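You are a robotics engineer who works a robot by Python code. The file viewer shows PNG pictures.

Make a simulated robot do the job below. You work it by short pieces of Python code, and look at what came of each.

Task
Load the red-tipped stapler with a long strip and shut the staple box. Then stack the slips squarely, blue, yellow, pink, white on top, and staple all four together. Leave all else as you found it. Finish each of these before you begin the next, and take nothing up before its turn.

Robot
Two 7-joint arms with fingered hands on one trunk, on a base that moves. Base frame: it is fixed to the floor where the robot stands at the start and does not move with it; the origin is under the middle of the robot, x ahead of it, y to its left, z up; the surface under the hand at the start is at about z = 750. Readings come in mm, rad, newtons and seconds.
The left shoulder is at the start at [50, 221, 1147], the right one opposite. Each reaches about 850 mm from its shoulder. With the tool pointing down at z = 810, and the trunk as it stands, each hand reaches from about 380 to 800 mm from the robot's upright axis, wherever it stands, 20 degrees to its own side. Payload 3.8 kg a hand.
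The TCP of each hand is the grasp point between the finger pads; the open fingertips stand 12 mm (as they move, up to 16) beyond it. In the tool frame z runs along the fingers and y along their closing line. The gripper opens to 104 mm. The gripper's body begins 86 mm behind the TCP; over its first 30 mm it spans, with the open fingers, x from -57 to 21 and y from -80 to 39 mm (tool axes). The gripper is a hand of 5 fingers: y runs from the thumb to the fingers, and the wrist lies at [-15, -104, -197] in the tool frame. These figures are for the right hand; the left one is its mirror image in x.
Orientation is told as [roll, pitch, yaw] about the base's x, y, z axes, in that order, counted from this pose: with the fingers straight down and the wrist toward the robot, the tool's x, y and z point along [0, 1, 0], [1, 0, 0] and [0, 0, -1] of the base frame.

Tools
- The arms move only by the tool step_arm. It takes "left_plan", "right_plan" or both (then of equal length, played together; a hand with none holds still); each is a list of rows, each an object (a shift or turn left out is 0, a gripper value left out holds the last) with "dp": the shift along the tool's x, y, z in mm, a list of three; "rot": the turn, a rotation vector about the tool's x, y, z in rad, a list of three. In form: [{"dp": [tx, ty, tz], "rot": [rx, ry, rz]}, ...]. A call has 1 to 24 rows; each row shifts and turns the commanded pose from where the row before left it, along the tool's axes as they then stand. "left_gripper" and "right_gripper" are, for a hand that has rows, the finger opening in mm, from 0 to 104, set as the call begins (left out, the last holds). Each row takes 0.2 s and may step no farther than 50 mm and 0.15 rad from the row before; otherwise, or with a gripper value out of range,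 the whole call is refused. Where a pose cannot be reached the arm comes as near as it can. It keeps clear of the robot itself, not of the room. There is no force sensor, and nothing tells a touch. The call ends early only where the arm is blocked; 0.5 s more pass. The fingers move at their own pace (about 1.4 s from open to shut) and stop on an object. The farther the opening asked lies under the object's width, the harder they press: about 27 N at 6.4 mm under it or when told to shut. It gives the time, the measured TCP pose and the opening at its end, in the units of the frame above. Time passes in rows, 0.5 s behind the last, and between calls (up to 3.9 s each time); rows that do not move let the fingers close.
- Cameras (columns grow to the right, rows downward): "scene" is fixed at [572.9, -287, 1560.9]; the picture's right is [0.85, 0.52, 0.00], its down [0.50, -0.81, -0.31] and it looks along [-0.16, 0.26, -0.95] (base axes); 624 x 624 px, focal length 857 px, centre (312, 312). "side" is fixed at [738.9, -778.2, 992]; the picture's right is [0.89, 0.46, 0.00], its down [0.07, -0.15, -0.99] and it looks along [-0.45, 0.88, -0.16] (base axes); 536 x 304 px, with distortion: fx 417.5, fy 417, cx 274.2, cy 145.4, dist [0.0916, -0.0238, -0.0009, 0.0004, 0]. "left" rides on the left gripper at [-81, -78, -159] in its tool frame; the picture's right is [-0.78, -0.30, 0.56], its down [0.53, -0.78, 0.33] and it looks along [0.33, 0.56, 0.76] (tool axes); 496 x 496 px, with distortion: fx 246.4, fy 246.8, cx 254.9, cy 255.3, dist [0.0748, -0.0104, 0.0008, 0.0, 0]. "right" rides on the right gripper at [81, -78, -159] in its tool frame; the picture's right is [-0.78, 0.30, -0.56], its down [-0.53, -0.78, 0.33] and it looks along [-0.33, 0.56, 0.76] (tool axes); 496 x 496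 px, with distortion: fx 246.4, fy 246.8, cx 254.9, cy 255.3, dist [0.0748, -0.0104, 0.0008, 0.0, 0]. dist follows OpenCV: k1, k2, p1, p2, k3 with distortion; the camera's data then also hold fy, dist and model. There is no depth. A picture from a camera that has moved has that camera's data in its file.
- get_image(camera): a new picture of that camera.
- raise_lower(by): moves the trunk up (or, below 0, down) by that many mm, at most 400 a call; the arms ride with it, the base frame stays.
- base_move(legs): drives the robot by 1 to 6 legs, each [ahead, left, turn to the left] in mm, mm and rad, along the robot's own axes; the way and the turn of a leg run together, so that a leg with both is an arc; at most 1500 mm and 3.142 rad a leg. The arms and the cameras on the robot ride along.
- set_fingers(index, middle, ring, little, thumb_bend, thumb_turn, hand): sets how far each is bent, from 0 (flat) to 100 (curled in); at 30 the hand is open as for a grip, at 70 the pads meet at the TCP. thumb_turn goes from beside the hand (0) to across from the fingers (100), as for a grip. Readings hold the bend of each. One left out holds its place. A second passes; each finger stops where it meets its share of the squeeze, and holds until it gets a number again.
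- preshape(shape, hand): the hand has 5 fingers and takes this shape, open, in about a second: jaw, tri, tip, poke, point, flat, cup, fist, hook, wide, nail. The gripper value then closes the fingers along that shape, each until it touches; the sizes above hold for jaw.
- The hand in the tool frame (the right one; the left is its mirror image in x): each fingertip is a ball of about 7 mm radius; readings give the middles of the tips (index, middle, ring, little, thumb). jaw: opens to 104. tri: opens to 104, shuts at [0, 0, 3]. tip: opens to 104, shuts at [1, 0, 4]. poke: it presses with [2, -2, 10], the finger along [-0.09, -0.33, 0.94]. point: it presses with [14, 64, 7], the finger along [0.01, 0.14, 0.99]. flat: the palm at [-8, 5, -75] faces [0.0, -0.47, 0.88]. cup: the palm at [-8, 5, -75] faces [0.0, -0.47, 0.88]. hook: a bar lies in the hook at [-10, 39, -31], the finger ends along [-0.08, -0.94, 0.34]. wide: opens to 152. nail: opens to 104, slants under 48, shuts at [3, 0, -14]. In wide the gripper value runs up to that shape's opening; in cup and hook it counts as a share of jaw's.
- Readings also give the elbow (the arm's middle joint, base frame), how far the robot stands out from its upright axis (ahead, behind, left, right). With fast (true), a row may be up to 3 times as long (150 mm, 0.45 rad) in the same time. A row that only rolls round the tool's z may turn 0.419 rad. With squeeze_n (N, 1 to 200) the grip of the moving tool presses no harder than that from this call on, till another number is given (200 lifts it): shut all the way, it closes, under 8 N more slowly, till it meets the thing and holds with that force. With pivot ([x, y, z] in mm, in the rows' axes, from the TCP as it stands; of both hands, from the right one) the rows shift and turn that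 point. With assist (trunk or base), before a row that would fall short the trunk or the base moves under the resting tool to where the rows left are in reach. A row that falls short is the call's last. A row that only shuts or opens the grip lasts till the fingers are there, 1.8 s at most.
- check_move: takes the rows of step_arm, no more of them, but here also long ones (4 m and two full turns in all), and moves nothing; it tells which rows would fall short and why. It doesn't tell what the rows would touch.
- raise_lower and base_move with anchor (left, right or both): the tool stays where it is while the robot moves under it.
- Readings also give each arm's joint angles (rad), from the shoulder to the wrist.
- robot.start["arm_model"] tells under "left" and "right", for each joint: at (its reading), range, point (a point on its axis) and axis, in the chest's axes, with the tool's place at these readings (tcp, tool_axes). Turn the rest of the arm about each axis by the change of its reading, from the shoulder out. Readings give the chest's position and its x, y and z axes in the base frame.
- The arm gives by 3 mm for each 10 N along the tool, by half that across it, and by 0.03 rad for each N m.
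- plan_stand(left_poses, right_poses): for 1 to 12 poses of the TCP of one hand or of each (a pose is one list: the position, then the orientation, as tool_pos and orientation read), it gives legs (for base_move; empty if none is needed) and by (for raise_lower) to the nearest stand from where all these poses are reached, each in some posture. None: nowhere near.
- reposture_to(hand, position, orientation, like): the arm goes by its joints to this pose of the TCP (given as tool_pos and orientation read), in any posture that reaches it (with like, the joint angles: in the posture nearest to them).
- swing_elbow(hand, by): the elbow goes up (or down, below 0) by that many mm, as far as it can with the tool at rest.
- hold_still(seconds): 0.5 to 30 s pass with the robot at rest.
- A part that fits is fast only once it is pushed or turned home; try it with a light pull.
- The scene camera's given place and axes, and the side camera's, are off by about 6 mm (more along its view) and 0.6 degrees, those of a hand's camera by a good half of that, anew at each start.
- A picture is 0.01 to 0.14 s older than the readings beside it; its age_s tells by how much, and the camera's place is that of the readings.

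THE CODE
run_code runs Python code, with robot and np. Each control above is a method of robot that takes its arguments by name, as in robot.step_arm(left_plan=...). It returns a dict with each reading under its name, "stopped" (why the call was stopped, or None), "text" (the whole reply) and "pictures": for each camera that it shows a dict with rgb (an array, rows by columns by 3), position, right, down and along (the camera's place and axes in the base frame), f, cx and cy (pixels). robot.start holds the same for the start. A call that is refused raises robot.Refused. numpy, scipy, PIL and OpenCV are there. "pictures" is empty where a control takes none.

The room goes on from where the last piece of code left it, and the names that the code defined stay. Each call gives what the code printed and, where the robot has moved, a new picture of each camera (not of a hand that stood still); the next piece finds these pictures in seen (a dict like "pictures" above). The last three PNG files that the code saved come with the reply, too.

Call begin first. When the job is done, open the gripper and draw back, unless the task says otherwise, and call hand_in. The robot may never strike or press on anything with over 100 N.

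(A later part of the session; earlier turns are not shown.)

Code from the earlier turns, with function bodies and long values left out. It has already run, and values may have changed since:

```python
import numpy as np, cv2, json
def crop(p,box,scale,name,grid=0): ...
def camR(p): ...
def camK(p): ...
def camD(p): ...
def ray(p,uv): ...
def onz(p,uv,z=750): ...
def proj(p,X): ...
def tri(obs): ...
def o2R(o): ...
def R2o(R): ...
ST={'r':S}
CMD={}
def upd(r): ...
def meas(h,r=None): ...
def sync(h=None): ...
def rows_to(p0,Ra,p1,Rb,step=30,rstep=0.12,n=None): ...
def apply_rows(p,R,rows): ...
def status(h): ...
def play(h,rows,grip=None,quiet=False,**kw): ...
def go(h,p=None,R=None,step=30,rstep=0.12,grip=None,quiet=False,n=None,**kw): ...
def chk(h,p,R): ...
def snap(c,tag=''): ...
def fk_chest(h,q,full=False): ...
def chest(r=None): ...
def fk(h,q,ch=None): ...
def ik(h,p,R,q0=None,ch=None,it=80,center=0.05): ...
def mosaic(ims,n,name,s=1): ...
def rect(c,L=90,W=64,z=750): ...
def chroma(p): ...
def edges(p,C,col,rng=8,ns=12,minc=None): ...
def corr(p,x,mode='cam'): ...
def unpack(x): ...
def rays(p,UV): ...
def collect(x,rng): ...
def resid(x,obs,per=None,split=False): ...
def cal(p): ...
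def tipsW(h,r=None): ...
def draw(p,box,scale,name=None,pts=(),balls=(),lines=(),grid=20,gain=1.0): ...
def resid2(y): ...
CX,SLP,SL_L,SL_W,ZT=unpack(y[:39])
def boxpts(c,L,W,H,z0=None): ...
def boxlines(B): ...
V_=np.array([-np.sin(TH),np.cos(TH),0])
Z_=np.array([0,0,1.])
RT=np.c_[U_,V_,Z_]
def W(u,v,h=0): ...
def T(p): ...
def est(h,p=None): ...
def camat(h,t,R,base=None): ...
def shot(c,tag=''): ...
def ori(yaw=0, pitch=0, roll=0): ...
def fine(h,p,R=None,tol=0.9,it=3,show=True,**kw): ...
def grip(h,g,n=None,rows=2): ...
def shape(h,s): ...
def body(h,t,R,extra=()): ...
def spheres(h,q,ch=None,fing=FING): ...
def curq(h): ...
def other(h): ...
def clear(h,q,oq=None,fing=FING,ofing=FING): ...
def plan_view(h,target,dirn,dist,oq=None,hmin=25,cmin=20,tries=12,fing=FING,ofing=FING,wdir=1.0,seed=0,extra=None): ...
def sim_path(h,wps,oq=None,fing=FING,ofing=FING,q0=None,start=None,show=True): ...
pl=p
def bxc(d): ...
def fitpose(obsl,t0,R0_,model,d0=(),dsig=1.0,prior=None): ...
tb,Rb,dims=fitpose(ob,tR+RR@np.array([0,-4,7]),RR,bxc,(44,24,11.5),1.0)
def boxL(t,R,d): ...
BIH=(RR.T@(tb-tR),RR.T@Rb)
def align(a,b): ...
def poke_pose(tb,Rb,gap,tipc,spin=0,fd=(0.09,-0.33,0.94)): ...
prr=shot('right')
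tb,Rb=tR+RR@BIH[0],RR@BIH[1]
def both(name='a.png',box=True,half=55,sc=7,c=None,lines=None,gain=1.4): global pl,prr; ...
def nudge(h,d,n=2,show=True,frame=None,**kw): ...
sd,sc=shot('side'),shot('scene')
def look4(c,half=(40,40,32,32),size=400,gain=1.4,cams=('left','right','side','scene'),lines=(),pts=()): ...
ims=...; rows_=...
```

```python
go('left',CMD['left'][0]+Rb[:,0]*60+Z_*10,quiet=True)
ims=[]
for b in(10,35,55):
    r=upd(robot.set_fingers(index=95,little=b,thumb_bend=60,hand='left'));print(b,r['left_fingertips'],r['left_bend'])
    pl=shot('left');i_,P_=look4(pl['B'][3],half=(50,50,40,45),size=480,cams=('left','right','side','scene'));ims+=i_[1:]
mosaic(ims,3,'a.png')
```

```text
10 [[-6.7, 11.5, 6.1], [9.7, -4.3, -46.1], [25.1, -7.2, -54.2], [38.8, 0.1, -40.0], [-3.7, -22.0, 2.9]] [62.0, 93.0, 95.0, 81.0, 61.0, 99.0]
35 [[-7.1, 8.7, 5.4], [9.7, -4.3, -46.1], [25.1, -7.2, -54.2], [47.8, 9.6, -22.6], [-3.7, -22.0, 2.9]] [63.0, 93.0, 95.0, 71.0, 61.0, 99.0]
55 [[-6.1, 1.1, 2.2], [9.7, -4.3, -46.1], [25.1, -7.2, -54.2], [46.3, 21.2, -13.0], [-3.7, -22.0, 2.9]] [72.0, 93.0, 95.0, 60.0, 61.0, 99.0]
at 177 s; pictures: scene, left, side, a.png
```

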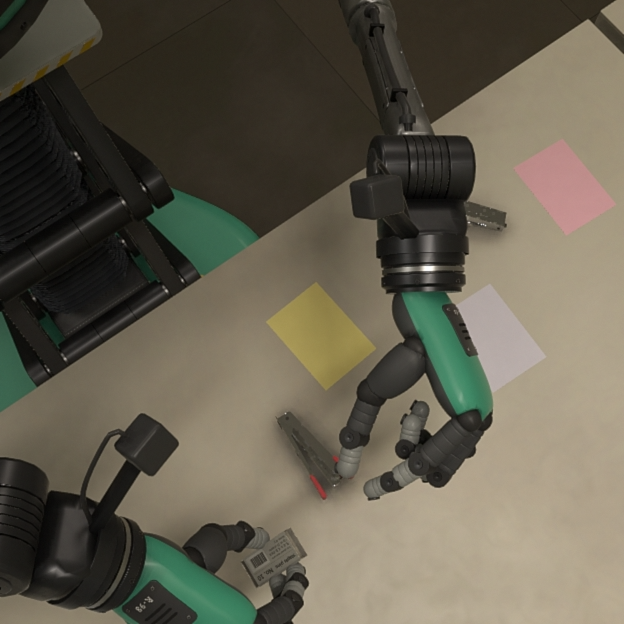

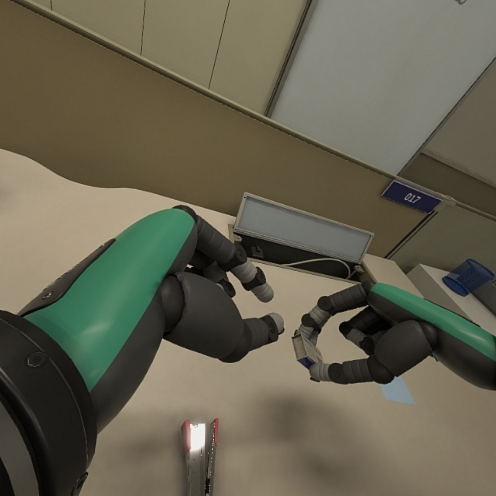

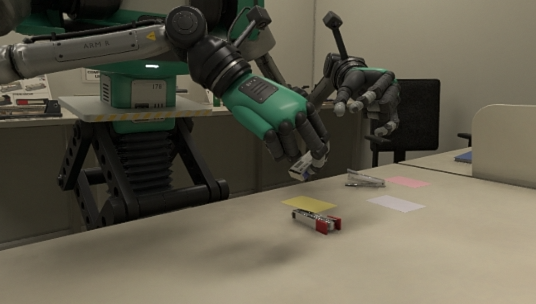

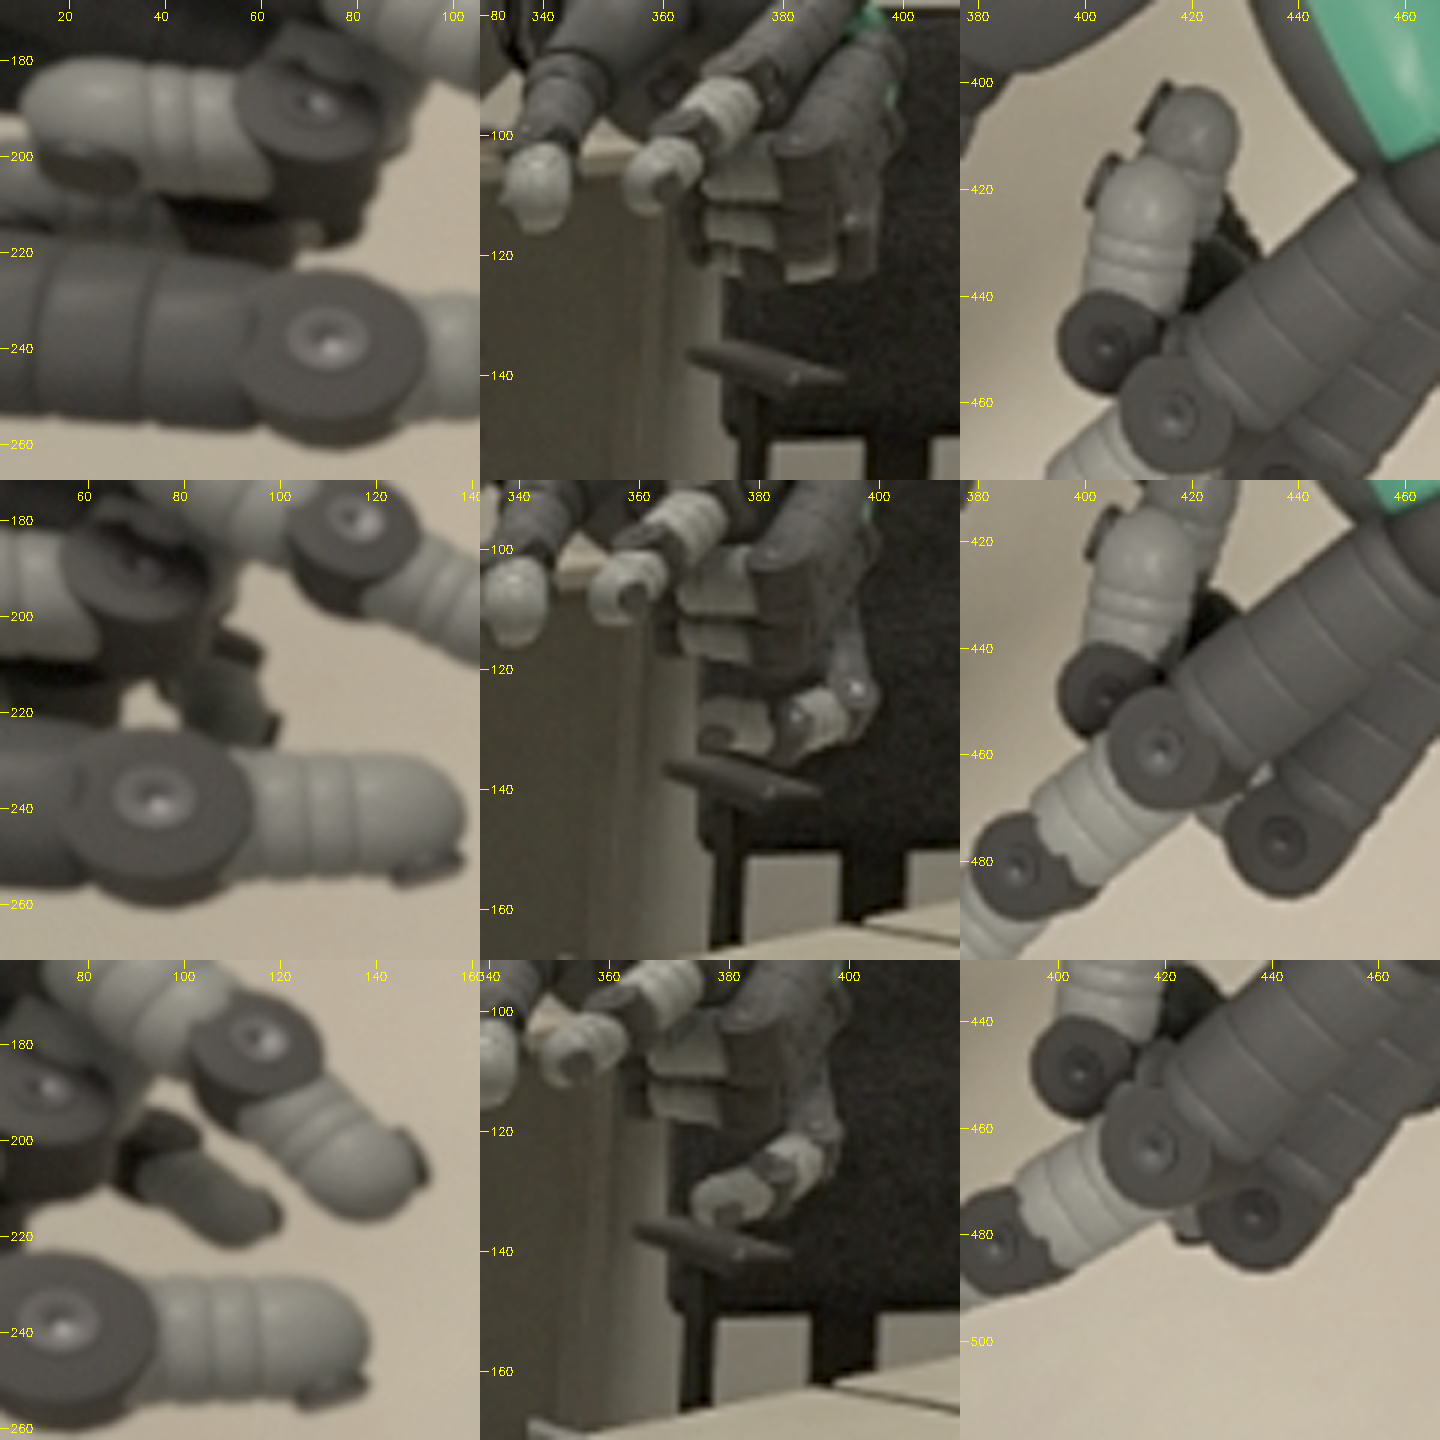

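```python
go('left',W(540,180,190),ori(-0.8,-0.2,-0.2),step=20,quiet=True)
play('left',[{'dp':[0,0,0]}],squeeze_n=200,quiet=True)
r=shape('left','poke');r=upd(robot.hold_still(seconds=1));print(r['left_fingertips'],r['left_bend'],r['right_fingertips'])
Rr=ori(0.06,0,0)
go('right',W(565,-120,60),Rr,step=15,rstep=0.08,quiet=True)
fine('right',W(565,-120,22),Rr,tol=1.3,it=1)
prr=shot('right');tR,RR=prr['est'];tb,Rb=tR+RR@BIH[0],RR@BIH[1]
ims,P_=look4(tb,half=(30,45,30,40),size=600,lines=boxL(tb,Rb,dims));mosaic(ims,2,'a.png')
print(T(tb),RT.T@Rb)
```

```text
[[-9.0, -27.2, -29.1], [9.7, -4.3, -46.1], [25.1, -7.2, -54.2], [38.4, -8.9, -61.4], [-7.9, -16.3, -16.1]] [87.0, 93.0, 95.0, 96.0, 50.0, 99.0] [[9.0, 13.5, 4.2], [-9.5, 11.6, 3.4], [-25.8, -5.1, -65.9], [-36.5, -5.0, -71.0], [0.3, -21.4, 3.5]]
right at [ 564.588 -119.683   22.458] err [-0.412  0.317  0.458] 0.006 k 1 gap 17.8 q [ 0.96  0.68 -1.28  1.91  0.38 -1.28  1.18]
[ 559.276 -119.681   16.841] [[ 0.019  1.    -0.02 ]
 [ 1.    -0.019  0.024]
 [ 0.023 -0.02  -1.   ]]
at 186 s; pictures: scene, right, left, side, a.png
```

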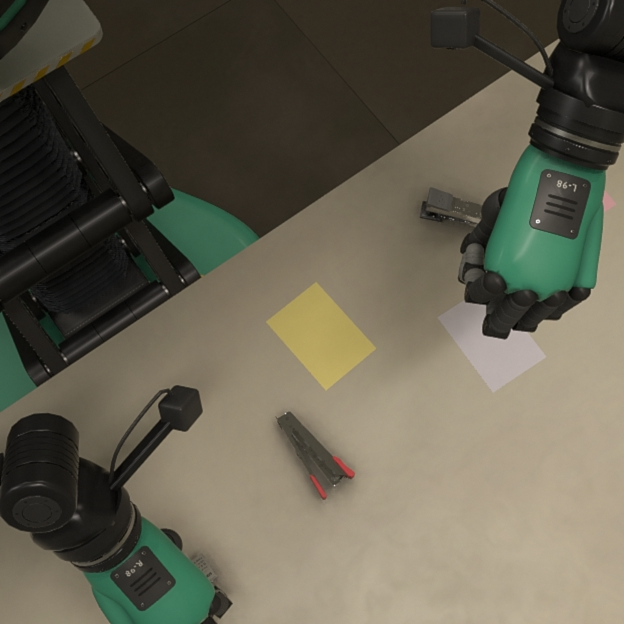

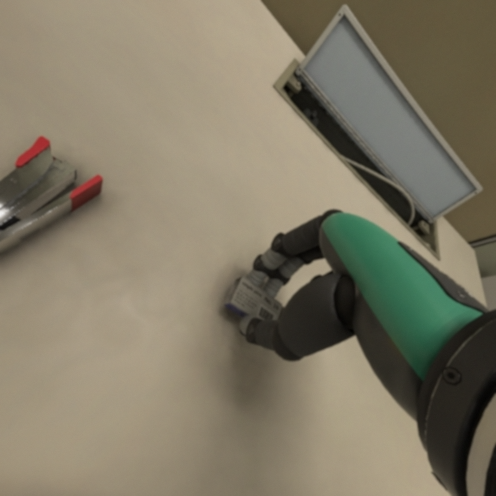

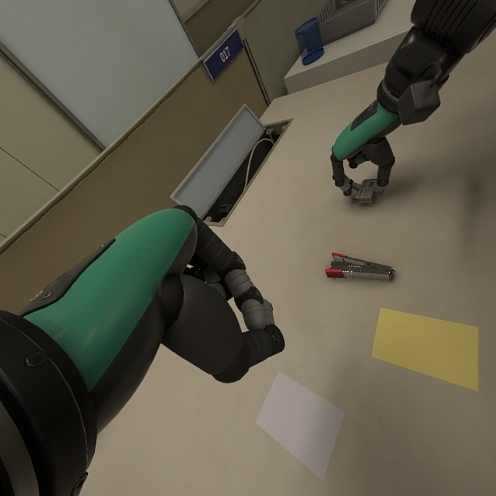

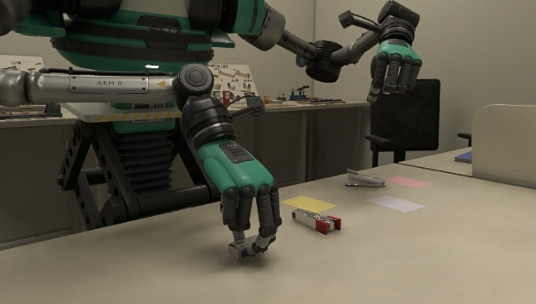

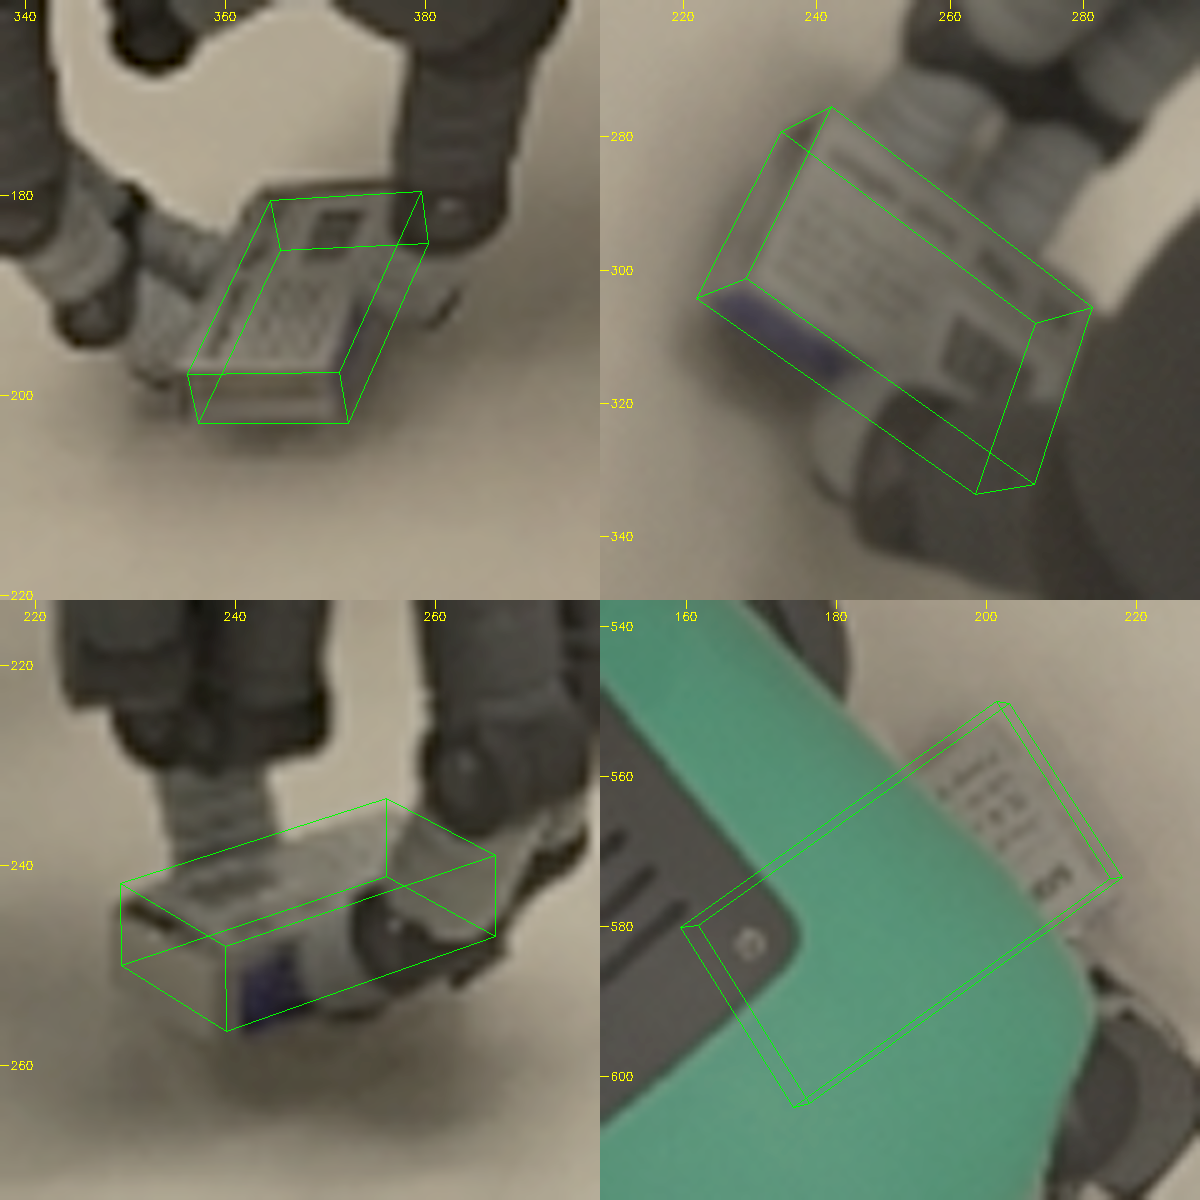

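```python
nudge('right',-Z_*10.7,n=4)
grip('right',40,rows=5)
go('right',CMD['right'][0]+Z_*50,step=12,quiet=True)
r=shape('left','jaw');grip('left',70);r=shape('left','poke');r=upd(robot.set_fingers(thumb_bend=55,hand='left'));r=upd(robot.hold_still(seconds=1.5));print(r['left_fingertips'],r['left_bend'])
go('right',W(560,-230,90),ori(0,0,0.2),quiet=True);shape('right','tip');grip('right',42,200)
ims,P_=look4(W(560,-120,5),half=(30,45,30,40),size=600);mosaic(ims,2,'a.png')
```

```text
cmd [  0.    0.  -10.7] est [-0.1 -0.2 -9.3] fk [ 0.3  1.  -9.4] q [ 0.948  0.672 -1.283  1.892  0.367 -1.264  1.182] chest [55.0, -75.0, 1154.1]
right gap 37.9 tips [[9.1, 27.0, 3.3], [-8.7, 26.6, 4.5], [-25.0, -5.9, -55.1], [-36.8, -8.1, -63.6], [0.3, -27.1, 2.7]] bend [55.0, 55.0, 95.0, 97.0, 55.0, 100.0]
left gap 68.6 tips [[-5.4, 42.5, 3.4], [10.9, 43.8, 3.6], [26.9, 42.1, 1.1], [41.9, 44.9, -13.3], [-0.1, -41.8, 2.9]] bend [43.0, 43.0, 43.0, 43.0, 44.0, 99.0]
[[-1.9, 1.8, 3.9], [9.0, -3.6, -47.0], [24.6, -6.8, -55.2], [38.1, -9.1, -62.2], [-4.0, -27.7, 2.9]] [70.0, 93.0, 95.0, 96.0, 55.0, 99.0]
right gap 41.8 tips [[-0.1, 27.8, 4.1], [-9.2, -4.6, -47.4], [-25.0, -6.8, -54.6], [-36.1, -7.2, -62.4], [0.0, -28.8, 3.2]] bend [54.0, 93.0, 95.0, 96.0, 54.0, 100.0]
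at 202 s; pictures: scene, right, left, side, a.png
```

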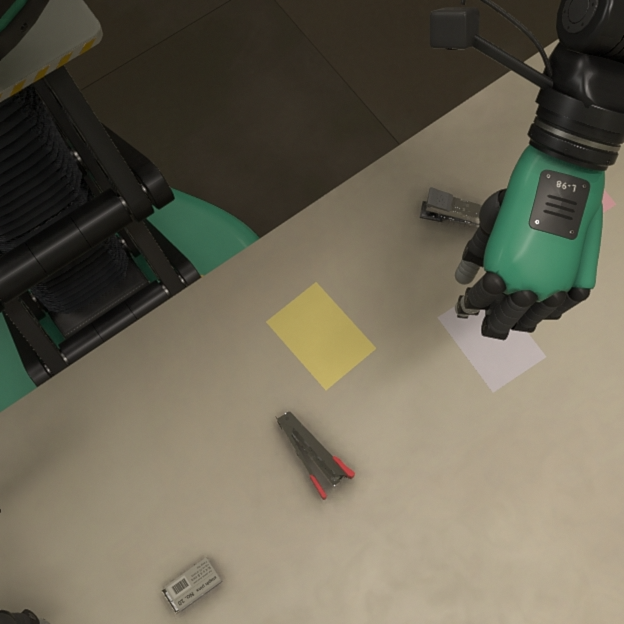

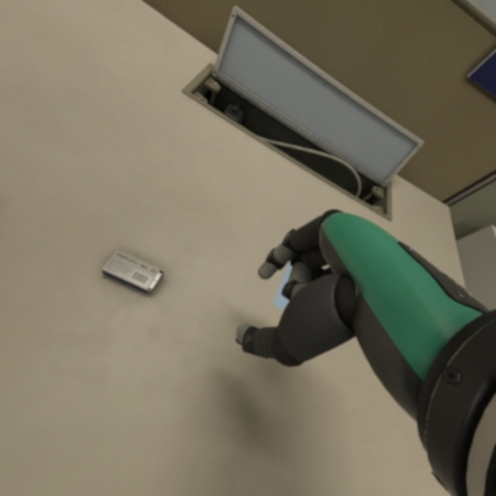

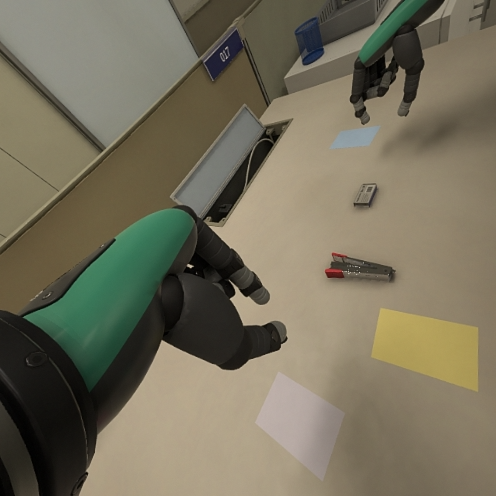

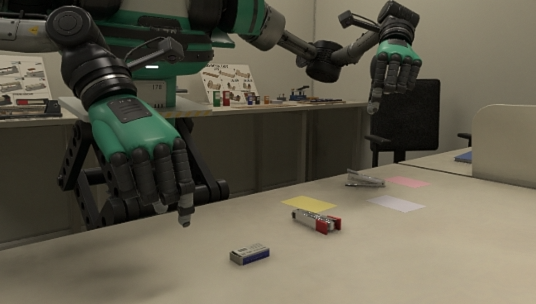

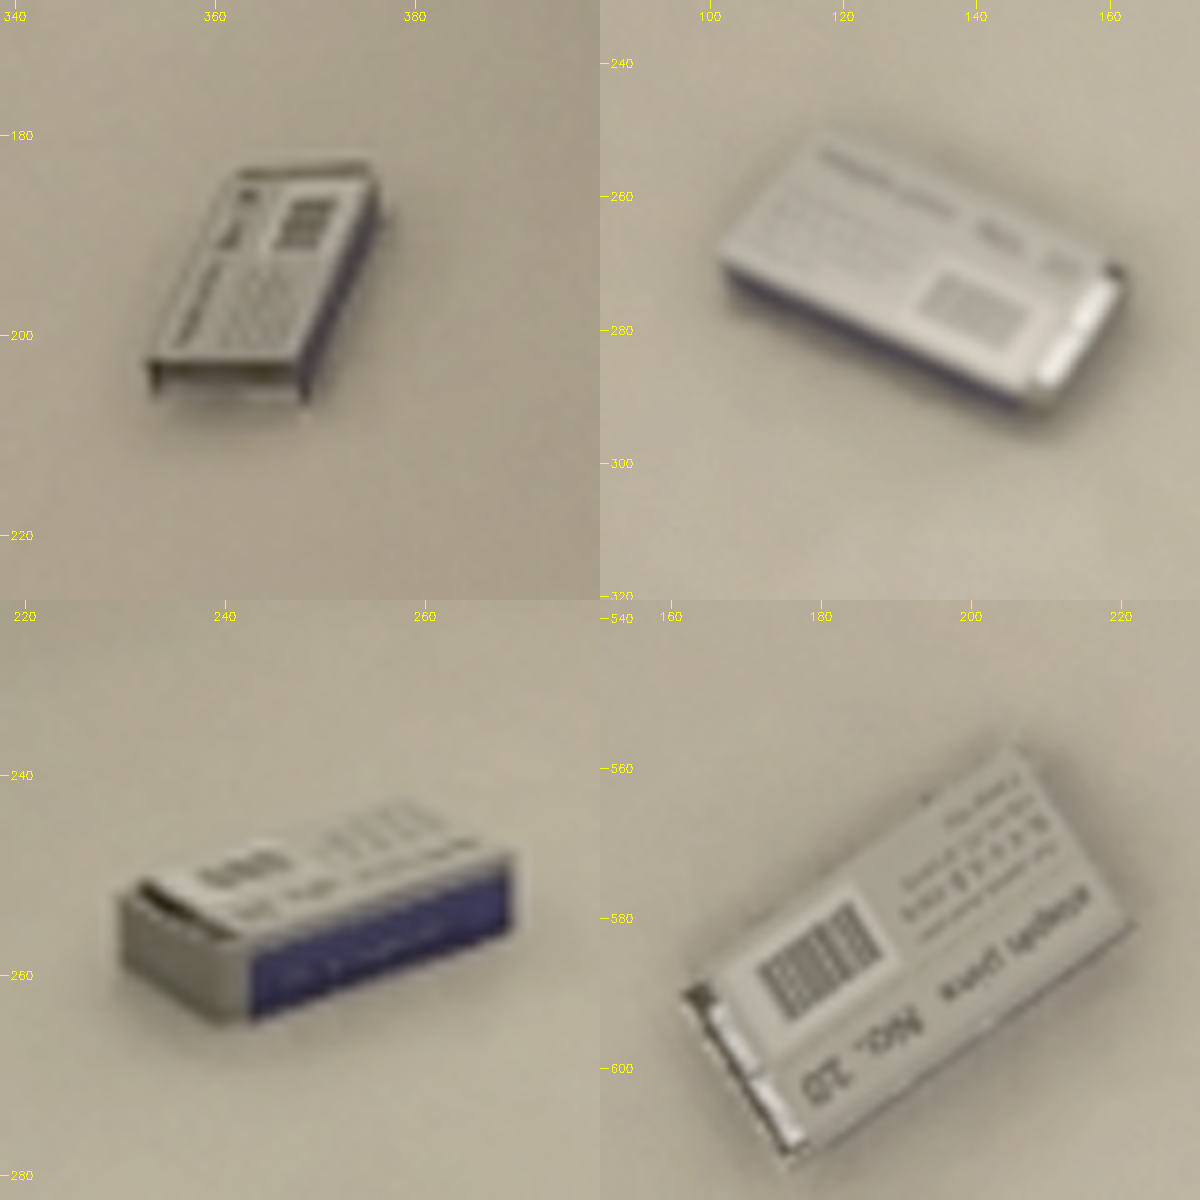

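```python
L_,R_,S_,C_=[P_[c] for c in('left','right','side','scene')]
ob=[(L_,(1,1,-1),(353.5,202),1),(L_,(1,-1,-1),(369,202),1),(L_,(-1,-1,-1),(376,184.3),1),(R_,(1,-1,-1),(101.5,268.5),1),(R_,(1,1,-1),(116,250),.5),(R_,(-1,1,-1),(159,270),1),(R_,(-1,-1,-1),(147,288),1),
(S_,(1,1,-1),(269,248),1),(S_,(1,1,1),(269,255.7),1),(S_,(-1,1,-1),(242.3,257),1),(S_,(-1,1,1),(242.3,265),1),(C_,(1,-1,-1),(205,556),1),(C_,(1,1,-1),(221,580),1),(C_,(-1,1,-1),(178.5,611),1),(C_,(-1,-1,-1),(164,587.5),1)]
tb,Rb,dims=fitpose(ob,W(560,-120,5.75),ori(),bxc,(44,24.4,11.5),0.5,prior=np.array([20,20,20,.002,.002,1]))
byaw=R2o(RT.T@Rb)[2];print(T(tb),byaw)
tipc=np.array(ST['r']['left_fingertips'][0])
def wpt(R,tip,X): return np.array(X)-R@np.array(tip)
for yaw,pit in[(-1.3,-0.45),(-1.57,-0.45),(-1.1,-0.5),(-1.57,-0.6)]:
    Rl=ori(yaw,pit);tl=wpt(Rl,tipc,tb+Rb[:,0]*12+Z_*12.3)
    Rr=ori(byaw,0,0.25);tr=wpt(Rr,[0,0,3.5],tb-Rb[:,0]*25+Z_*2.5)
    qr,e,er,mg=ik('right',tr,Rr);ql,e2,er2,mg2=ik('left',tl,Rl)
    c,r_,_,_=spheres('left',ql);c2,r2,_,_=spheres('right',qr)
    D=np.linalg.norm(c[:,None]-c2[None],axis=2)-r_[:,None]-r2[None];i,j=np.unravel_index(D.argmin(),D.shape)
    print(yaw,pit,'R',round(mg,2),qr.round(2),'L',round(e2,1),round(mg2,2),ql.round(2),D.min().round(),i,j,'elbow h',(c[-5:,2]-r_[-5:]-ZT).round(), D[:9,:9].min().round())
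```

```text
res [ 0.2  0.4 -0.5  0.4  0.  -0.1 -0.3  0.3  0.8 -0.6  1.5 -1.5  0.5  0.9 -0.7 -0.3 -0.8  0.1 -0.6 -0.3 -0.6  0.3  0.6  0.4 -0.1 -0.6  1.  -0.7  0.4 -0.7] dims [43.933 24.306 11.432]
[ 565.325 -120.365    6.806] -0.002454990945869681
-1.3 -0.45 R 0.57 [ 0.53  0.71 -0.81  1.95  0.39 -1.09  1.02] L 0.0 0.79 [ 0.61  0.39 -0.77  1.52  1.41 -0.8  -0.96] 16.0 10 10 elbow h [ 99. 115. 120. 118. 202.] 40.0
-1.57 -0.45 R 0.57 [ 0.53  0.71 -0.81  1.95  0.39 -1.09  1.02] L 0.0 0.68 [ 0.72  0.28 -0.73  1.28  1.59 -1.09 -1.27] 16.0 9 9 elbow h [111. 123. 126. 121. 209.] 45.0
-1.1 -0.5 R 0.57 [ 0.53  0.71 -0.81  1.95  0.39 -1.09  1.02] L 0.0 0.86 [ 0.56  0.47 -0.84  1.65  1.21 -0.55 -0.66] 16.0 9 9 elbow h [ 99. 112. 115. 111. 201.] 39.0
-1.57 -0.6 R 0.57 [ 0.53  0.71 -0.81  1.95  0.39 -1.09  1.02] L 0.0 0.63 [ 0.65  0.23 -0.6   1.21  1.68 -1.14 -1.44] 16.0 9 9 elbow h [ 98. 106. 105.  96. 201.] 57.0
at 202 s; pictures: none, as the robot has not moved
```

```python
ZT=749.5
r=shape('left','poke');r=upd(robot.hold_still(seconds=1.5));print(r['left_fingertips'],r['left_bend']);tipc=np.array(r['left_fingertips'][0])
Rl=ori(-1.3,-0.5);tl=wpt(Rl,tipc,tb+Rb[:,0]*12+Z_*12.3)
Rr=ori(byaw,0,0.25);tr=wpt(Rr,[0,-0.5,3.5],tb-Rb[:,0]*24.8+Z_*3)
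go('right',tr+Z_*30,Rr,quiet=True);fine('right',tr+Z_*10,tol=1.2,it=2)
q,res=sim_path('left',[(tl+Z_*80+V_*50,Rl),(tl+Z_*10,Rl)])
assert res[:,3].min()>8
go('left',tl+Z_*80+V_*50,Rl,quiet=True);go('left',tl+Z_*25,step=15,quiet=True);fine('left',tl+Z_*8,tol=1.2,it=2,step=8)
ims,P_=look4(tb,half=(45,55,35,50),size=600,lines=boxL(tb,Rb,dims));mosaic(ims,2,'a.png')
print(Rb.T@(P_['left']['B'][0]-tb),(P_['right']['B'][[0,4]]-tb)@Rb)
```

```text
[[-2.1, -1.5, 3.0], [9.0, -3.6, -47.0], [24.6, -6.8, -55.2], [38.1, -9.1, -62.2], [-6.9, -2.4, -40.2]] [71.0, 93.0, 95.0, 96.0, 100.0, 100.0]
right at [ 565.505 -147.072   21.751] err [-0.257 -1.04  -0.471] 0.006 k 2 gap 41.9 q [ 0.86  0.86 -1.18  1.96  0.47 -1.01  1.26]
  leg: ikerr 0.0 0.000 margin 0.53 clear 56 h 89 [ 0.61  0.52 -0.63  1.72  1.48 -0.91 -0.87]
  leg: ikerr 0.0 0.000 margin 0.77 clear 13 h 19 [ 0.58  0.37 -0.72  1.53  1.44 -0.81 -1.  ]
left at [ 566.776 -106.96    29.378] err [-0.57   0.726 -0.107] 0.004 k 2 gap 0.2 q [ 0.57  0.36 -0.7   1.52  1.42 -0.82 -1.01]
[ 12.724  -0.58  -20.198] [[-25.927  27.903 -12.059]
 [-26.139 -28.698 -12.871]]
at 214 s; pictures: scene, right, left, side, a.png
```

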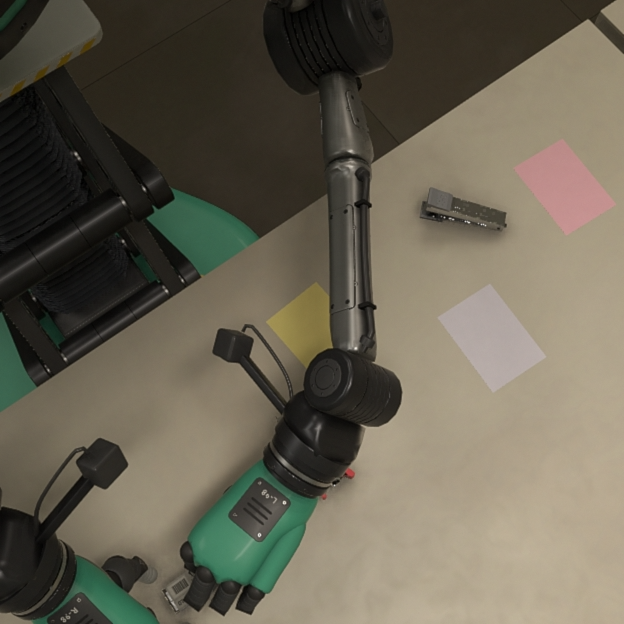

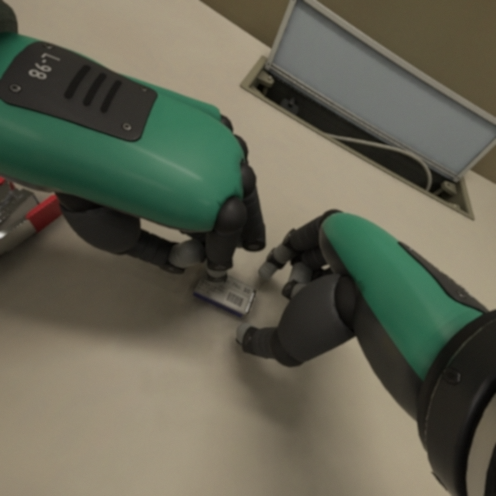

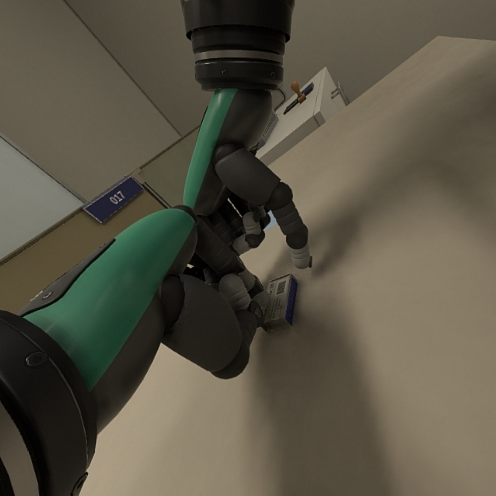

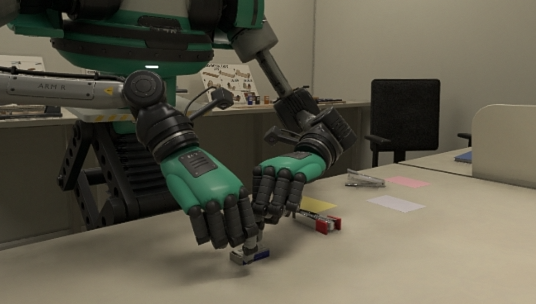

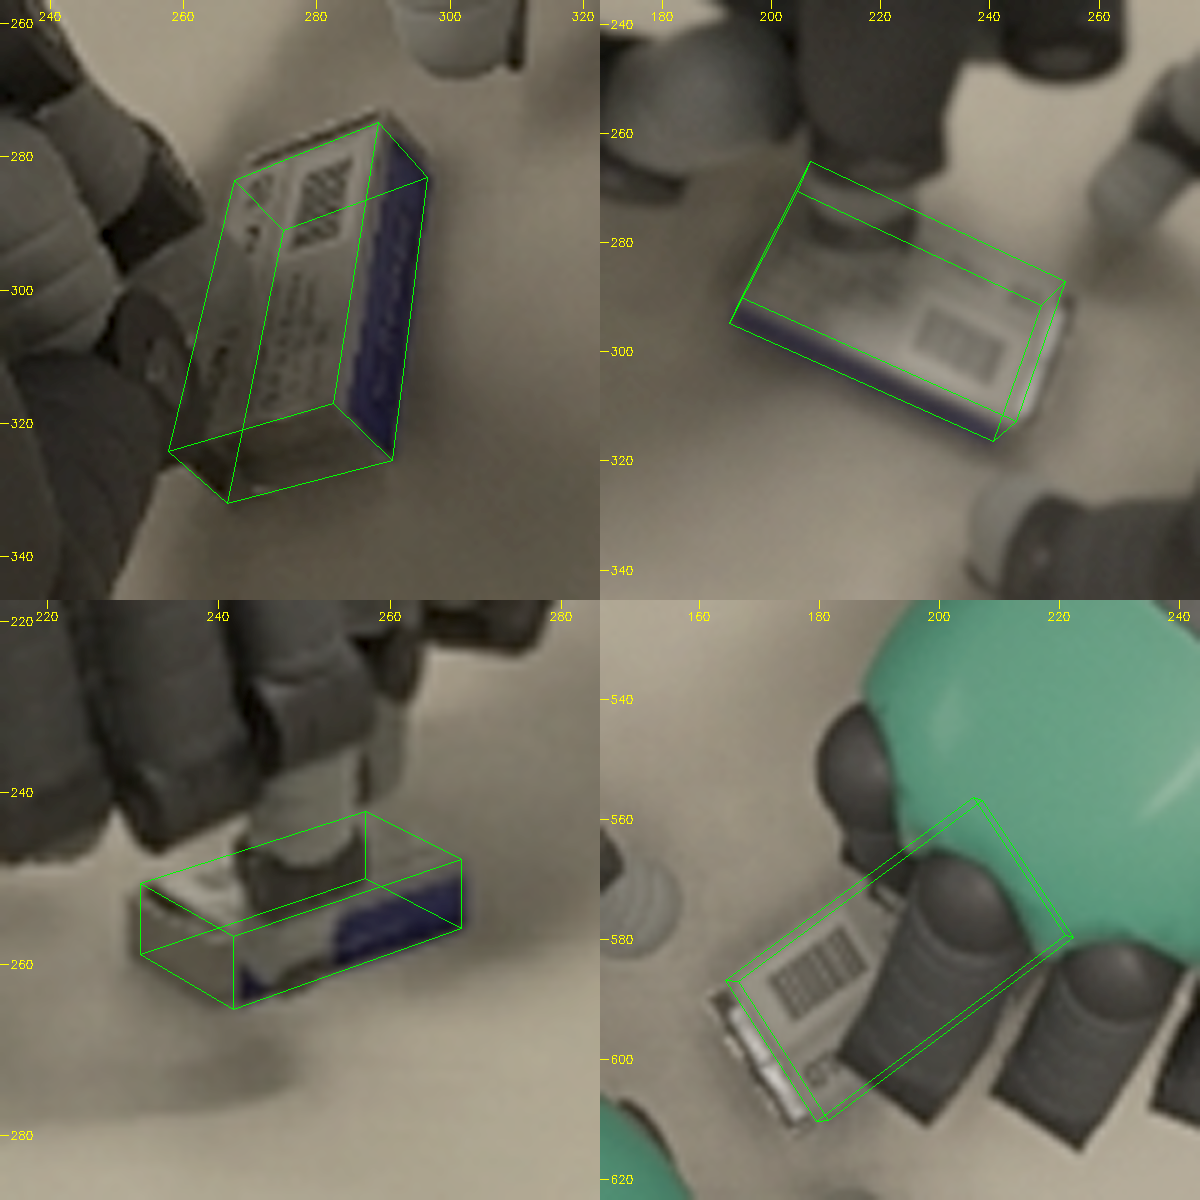

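```python
nudge('right',-Z_*9.3+V_*0.8,n=4)
grip('right',32,200)
nudge('left',-Z_*10.5,n=5)
print(ST['r']['left_fingertips'][0])
ims1,P_=look4(tb,half=(45,55,35,50),size=400)
print(Rb.T@(P_['left']['B'][0]-tb),(P_['right']['B'][[0,4]]-tb)@Rb)
grip('right',10,4,rows=6)
ims2,P_=look4(tb,half=(45,55,35,50),size=400);mosaic(ims1+ims2,4,'a.png')
print(Rb.T@(P_['left']['B'][0]-tb),(P_['right']['B'][[0,4]]-tb)@Rb)
```

```text
cmd [ 0.   0.8 -9.3] est [ 0.9  1.5 -9.1] fk [ 0.7  2.4 -8.5] q [ 0.843  0.848 -1.18   1.943  0.454 -0.993  1.264] chest [55.9, -75.7, 1153.7]
right gap 33.8 tips [[0.3, 23.7, 4.1], [-9.2, -4.6, -47.4], [-25.7, -6.1, -55.5], [-36.1, -7.2, -62.4], [0.2, -26.4, 3.0]] bend [57.0, 93.0, 95.0, 96.0, 57.0, 100.0]
cmd [  0.    0.  -10.5] est [-0.3  1.2 -8.6] fk [-2.2  0.5 -9.9] q [ 0.559  0.351 -0.698  1.499  1.44  -0.819 -1.045] chest [54.0, -75.5, 1153.5]
[-2.2, -0.6, 2.6]
[ 13.381  -0.726 -12.212] [[-24.203  23.563  -2.827]
 [-24.666 -22.937  -3.956]]
right gap 21.1 tips [[-0.8, 18.7, 3.6], [-8.8, -4.6, -54.3], [-24.8, -6.2, -61.4], [-35.9, -7.3, -66.5], [-0.9, -16.9, 3.7]] bend [61.0, 97.0, 99.0, 100.0, 62.0, 100.0]
[ 12.074  -0.222 -12.614] [[-25.355  19.691  -3.39 ]
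 [-25.491 -15.909  -3.206]]
at 219 s; pictures: scene, right, left, side, a.png
```

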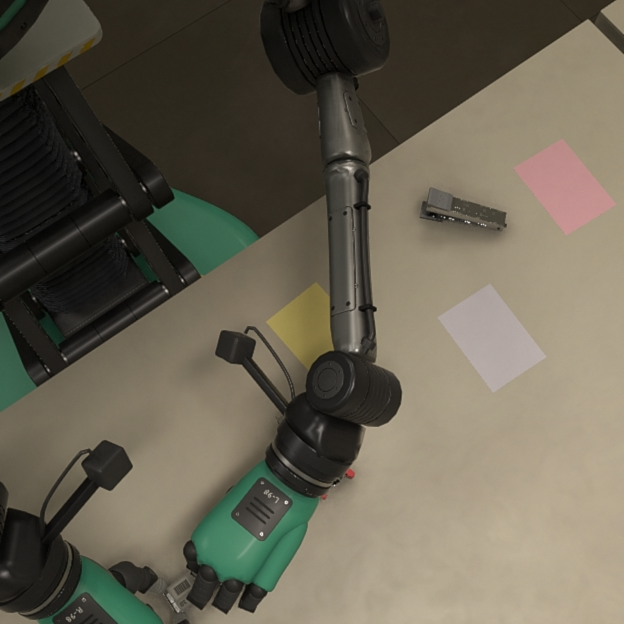

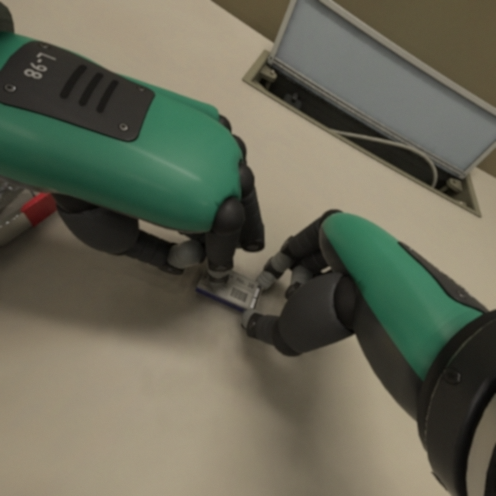

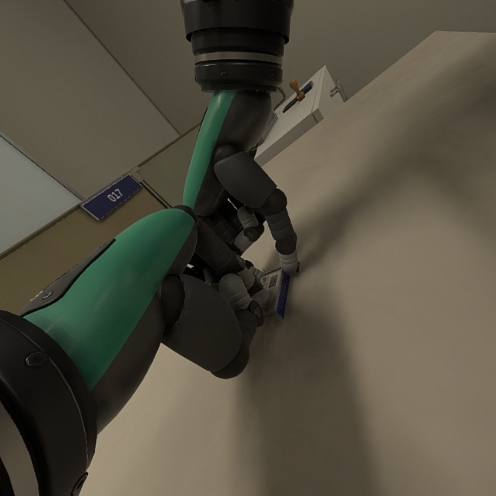

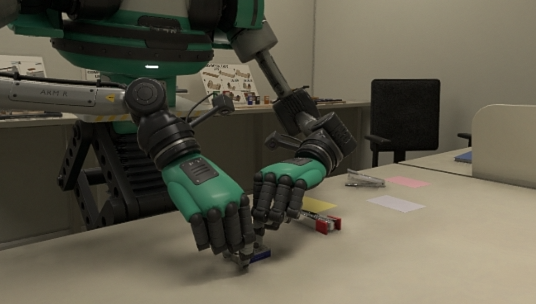

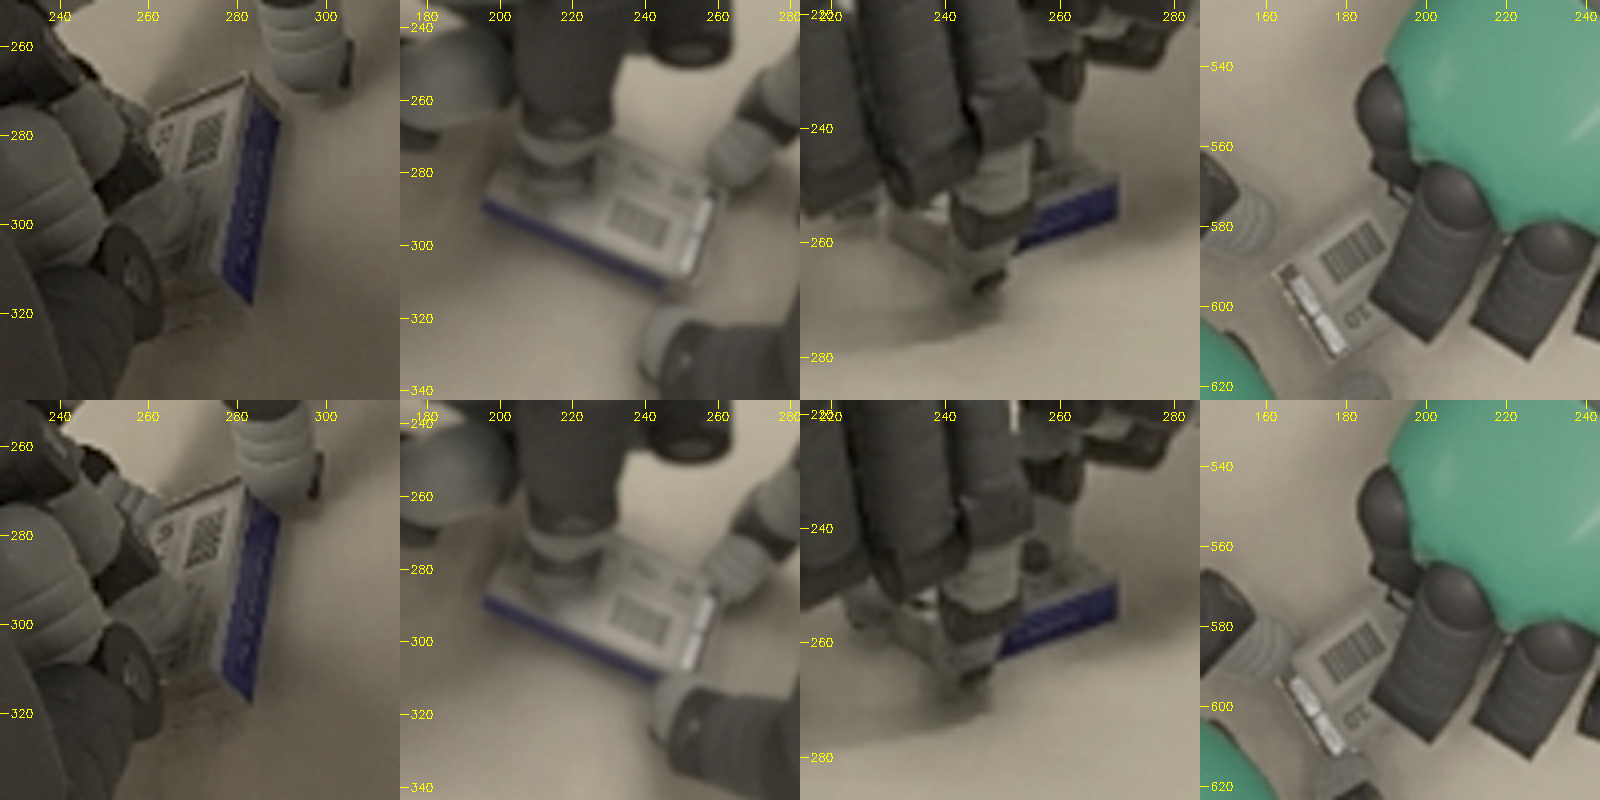

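```python
nudge('left',-Z_*1.5,n=2)
nudge('right',-Rb[:,0]*8,n=6)
ims1,P_=look4(tb,half=(45,55,35,50),size=600);mosaic(ims1,2,'a.png')
print(Rb.T@(P_['left']['B'][0]-tb),(P_['right']['B'][[0,4]]-tb)@Rb,ST['r']['right_finger_gap'])
```

```text
cmd [ 0.   0.  -1.5] est [ 0.2 -0.2 -0.4] fk [ 0.7  0.7 -0. ] q [ 0.559  0.351 -0.696  1.497  1.442 -0.819 -1.049] chest [54.1, -75.6, 1153.5]
cmd [-0. -8. -0.] est [ 0.3 -8.  -0.2] fk [ 0.2 -6.9  0.5] q [ 0.84   0.869 -1.175  1.946  0.464 -0.977  1.255] chest [54.2, -75.8, 1153.5]
[ 11.537   1.082 -10.771] [[-33.536  19.892  -3.192]
 [-33.663 -15.707  -3.009]] 22.5
at 222 s; pictures: scene, right, side, a.png
```

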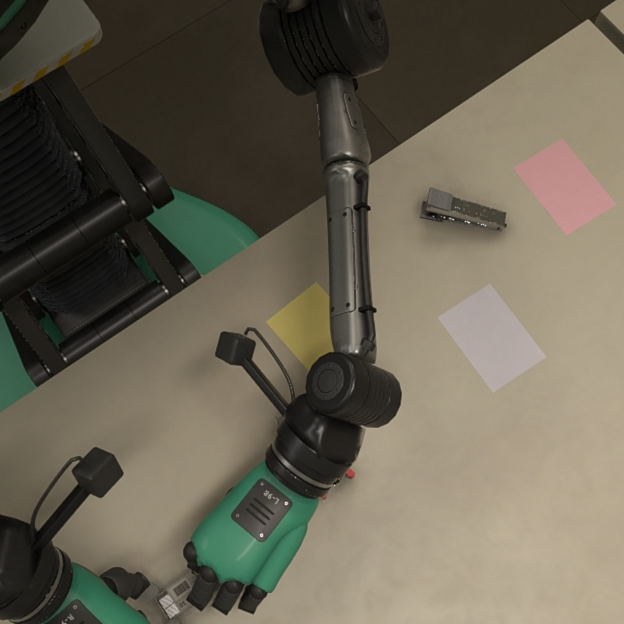

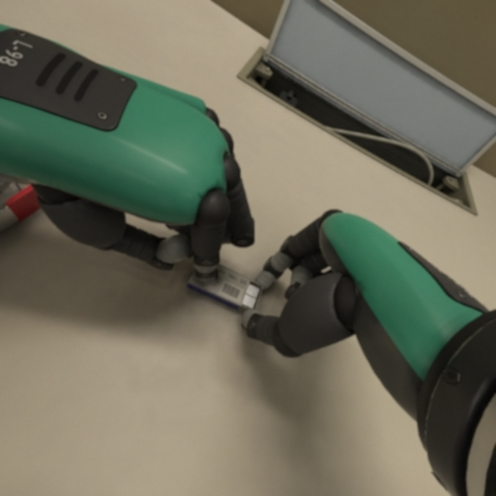

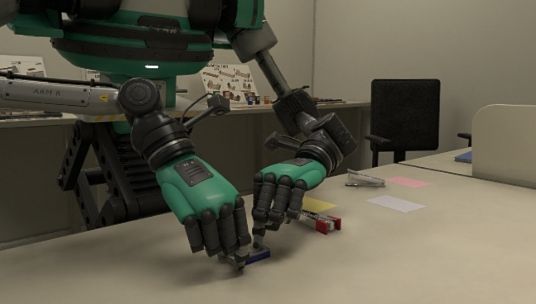

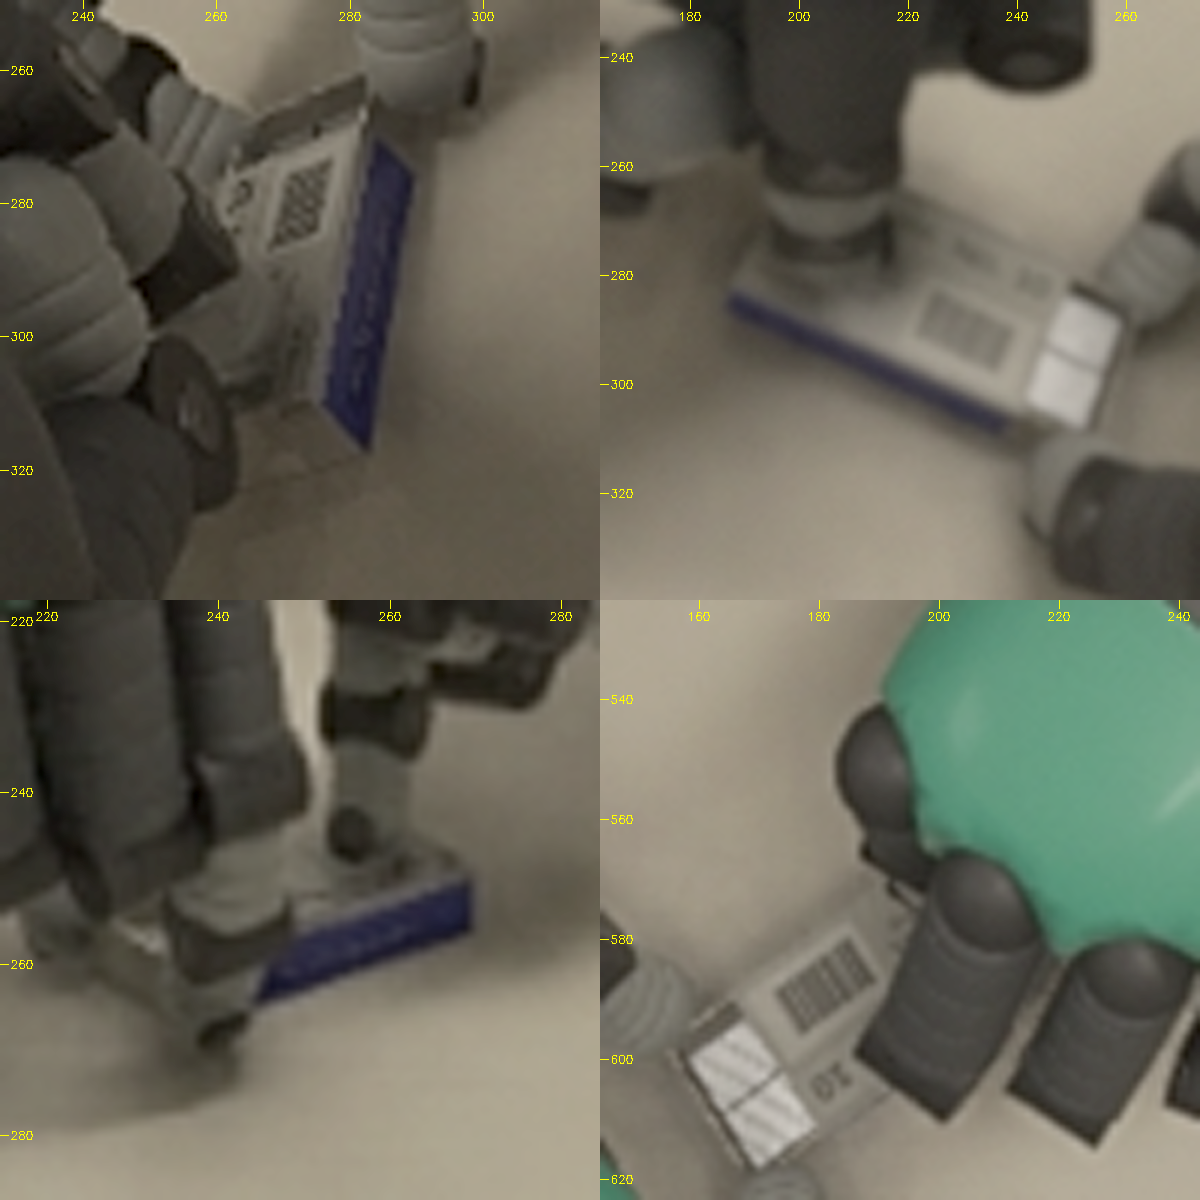

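```python
ims=[]
for d in(10,8,5):
    nudge('right',-Rb[:,0]*d,n=6)
    i_,P_=look4(tb-Rb[:,0]*22,half=(45,50,45),size=500,cams=('left','right','scene'));ims+=i_
    print(Rb.T@(P_['left']['B'][0]-tb),(P_['right']['B'][[0,4]]-tb)@Rb,ST['r']['right_finger_gap'])
mosaic(ims,3,'a.png')
```

```text
cmd [ -0. -10.  -0.] est [ 0.6 -9.3  1.1] fk [  1.3 -10.8  -0.5] q [ 0.836  0.895 -1.168  1.946  0.48  -0.958  1.241] chest [54.2, -75.7, 1153.5]
[ 11.837   0.926 -10.652] [[-42.839  20.564  -4.261]
 [-42.726 -16.837  -5.171]] 22.8
cmd [-0. -8. -0.] est [-0.2 -7.2 -0.9] fk [-2.  -6.5 -0.8] q [ 0.829  0.916 -1.164  1.953  0.489 -0.944  1.234] chest [54.2, -75.5, 1153.5]
[  9.586   0.938 -11.845] [[-50.053  20.336  -3.348]
 [-48.093 -16.769  -5.144]] 23.1
cmd [-0. -5. -0.] est [-0.5 -4.3 -0.1] fk [ 0.5 -5.4 -0.2] q [ 0.827  0.929 -1.161  1.953  0.497 -0.934  1.227] chest [54.2, -75.6, 1153.5]
[  9.628   1.034 -11.745] [[-54.371  19.878  -3.233]
 [-52.444 -17.23   -5.011]] 23.3
at 227 s; pictures: scene, right, side, a.png
```

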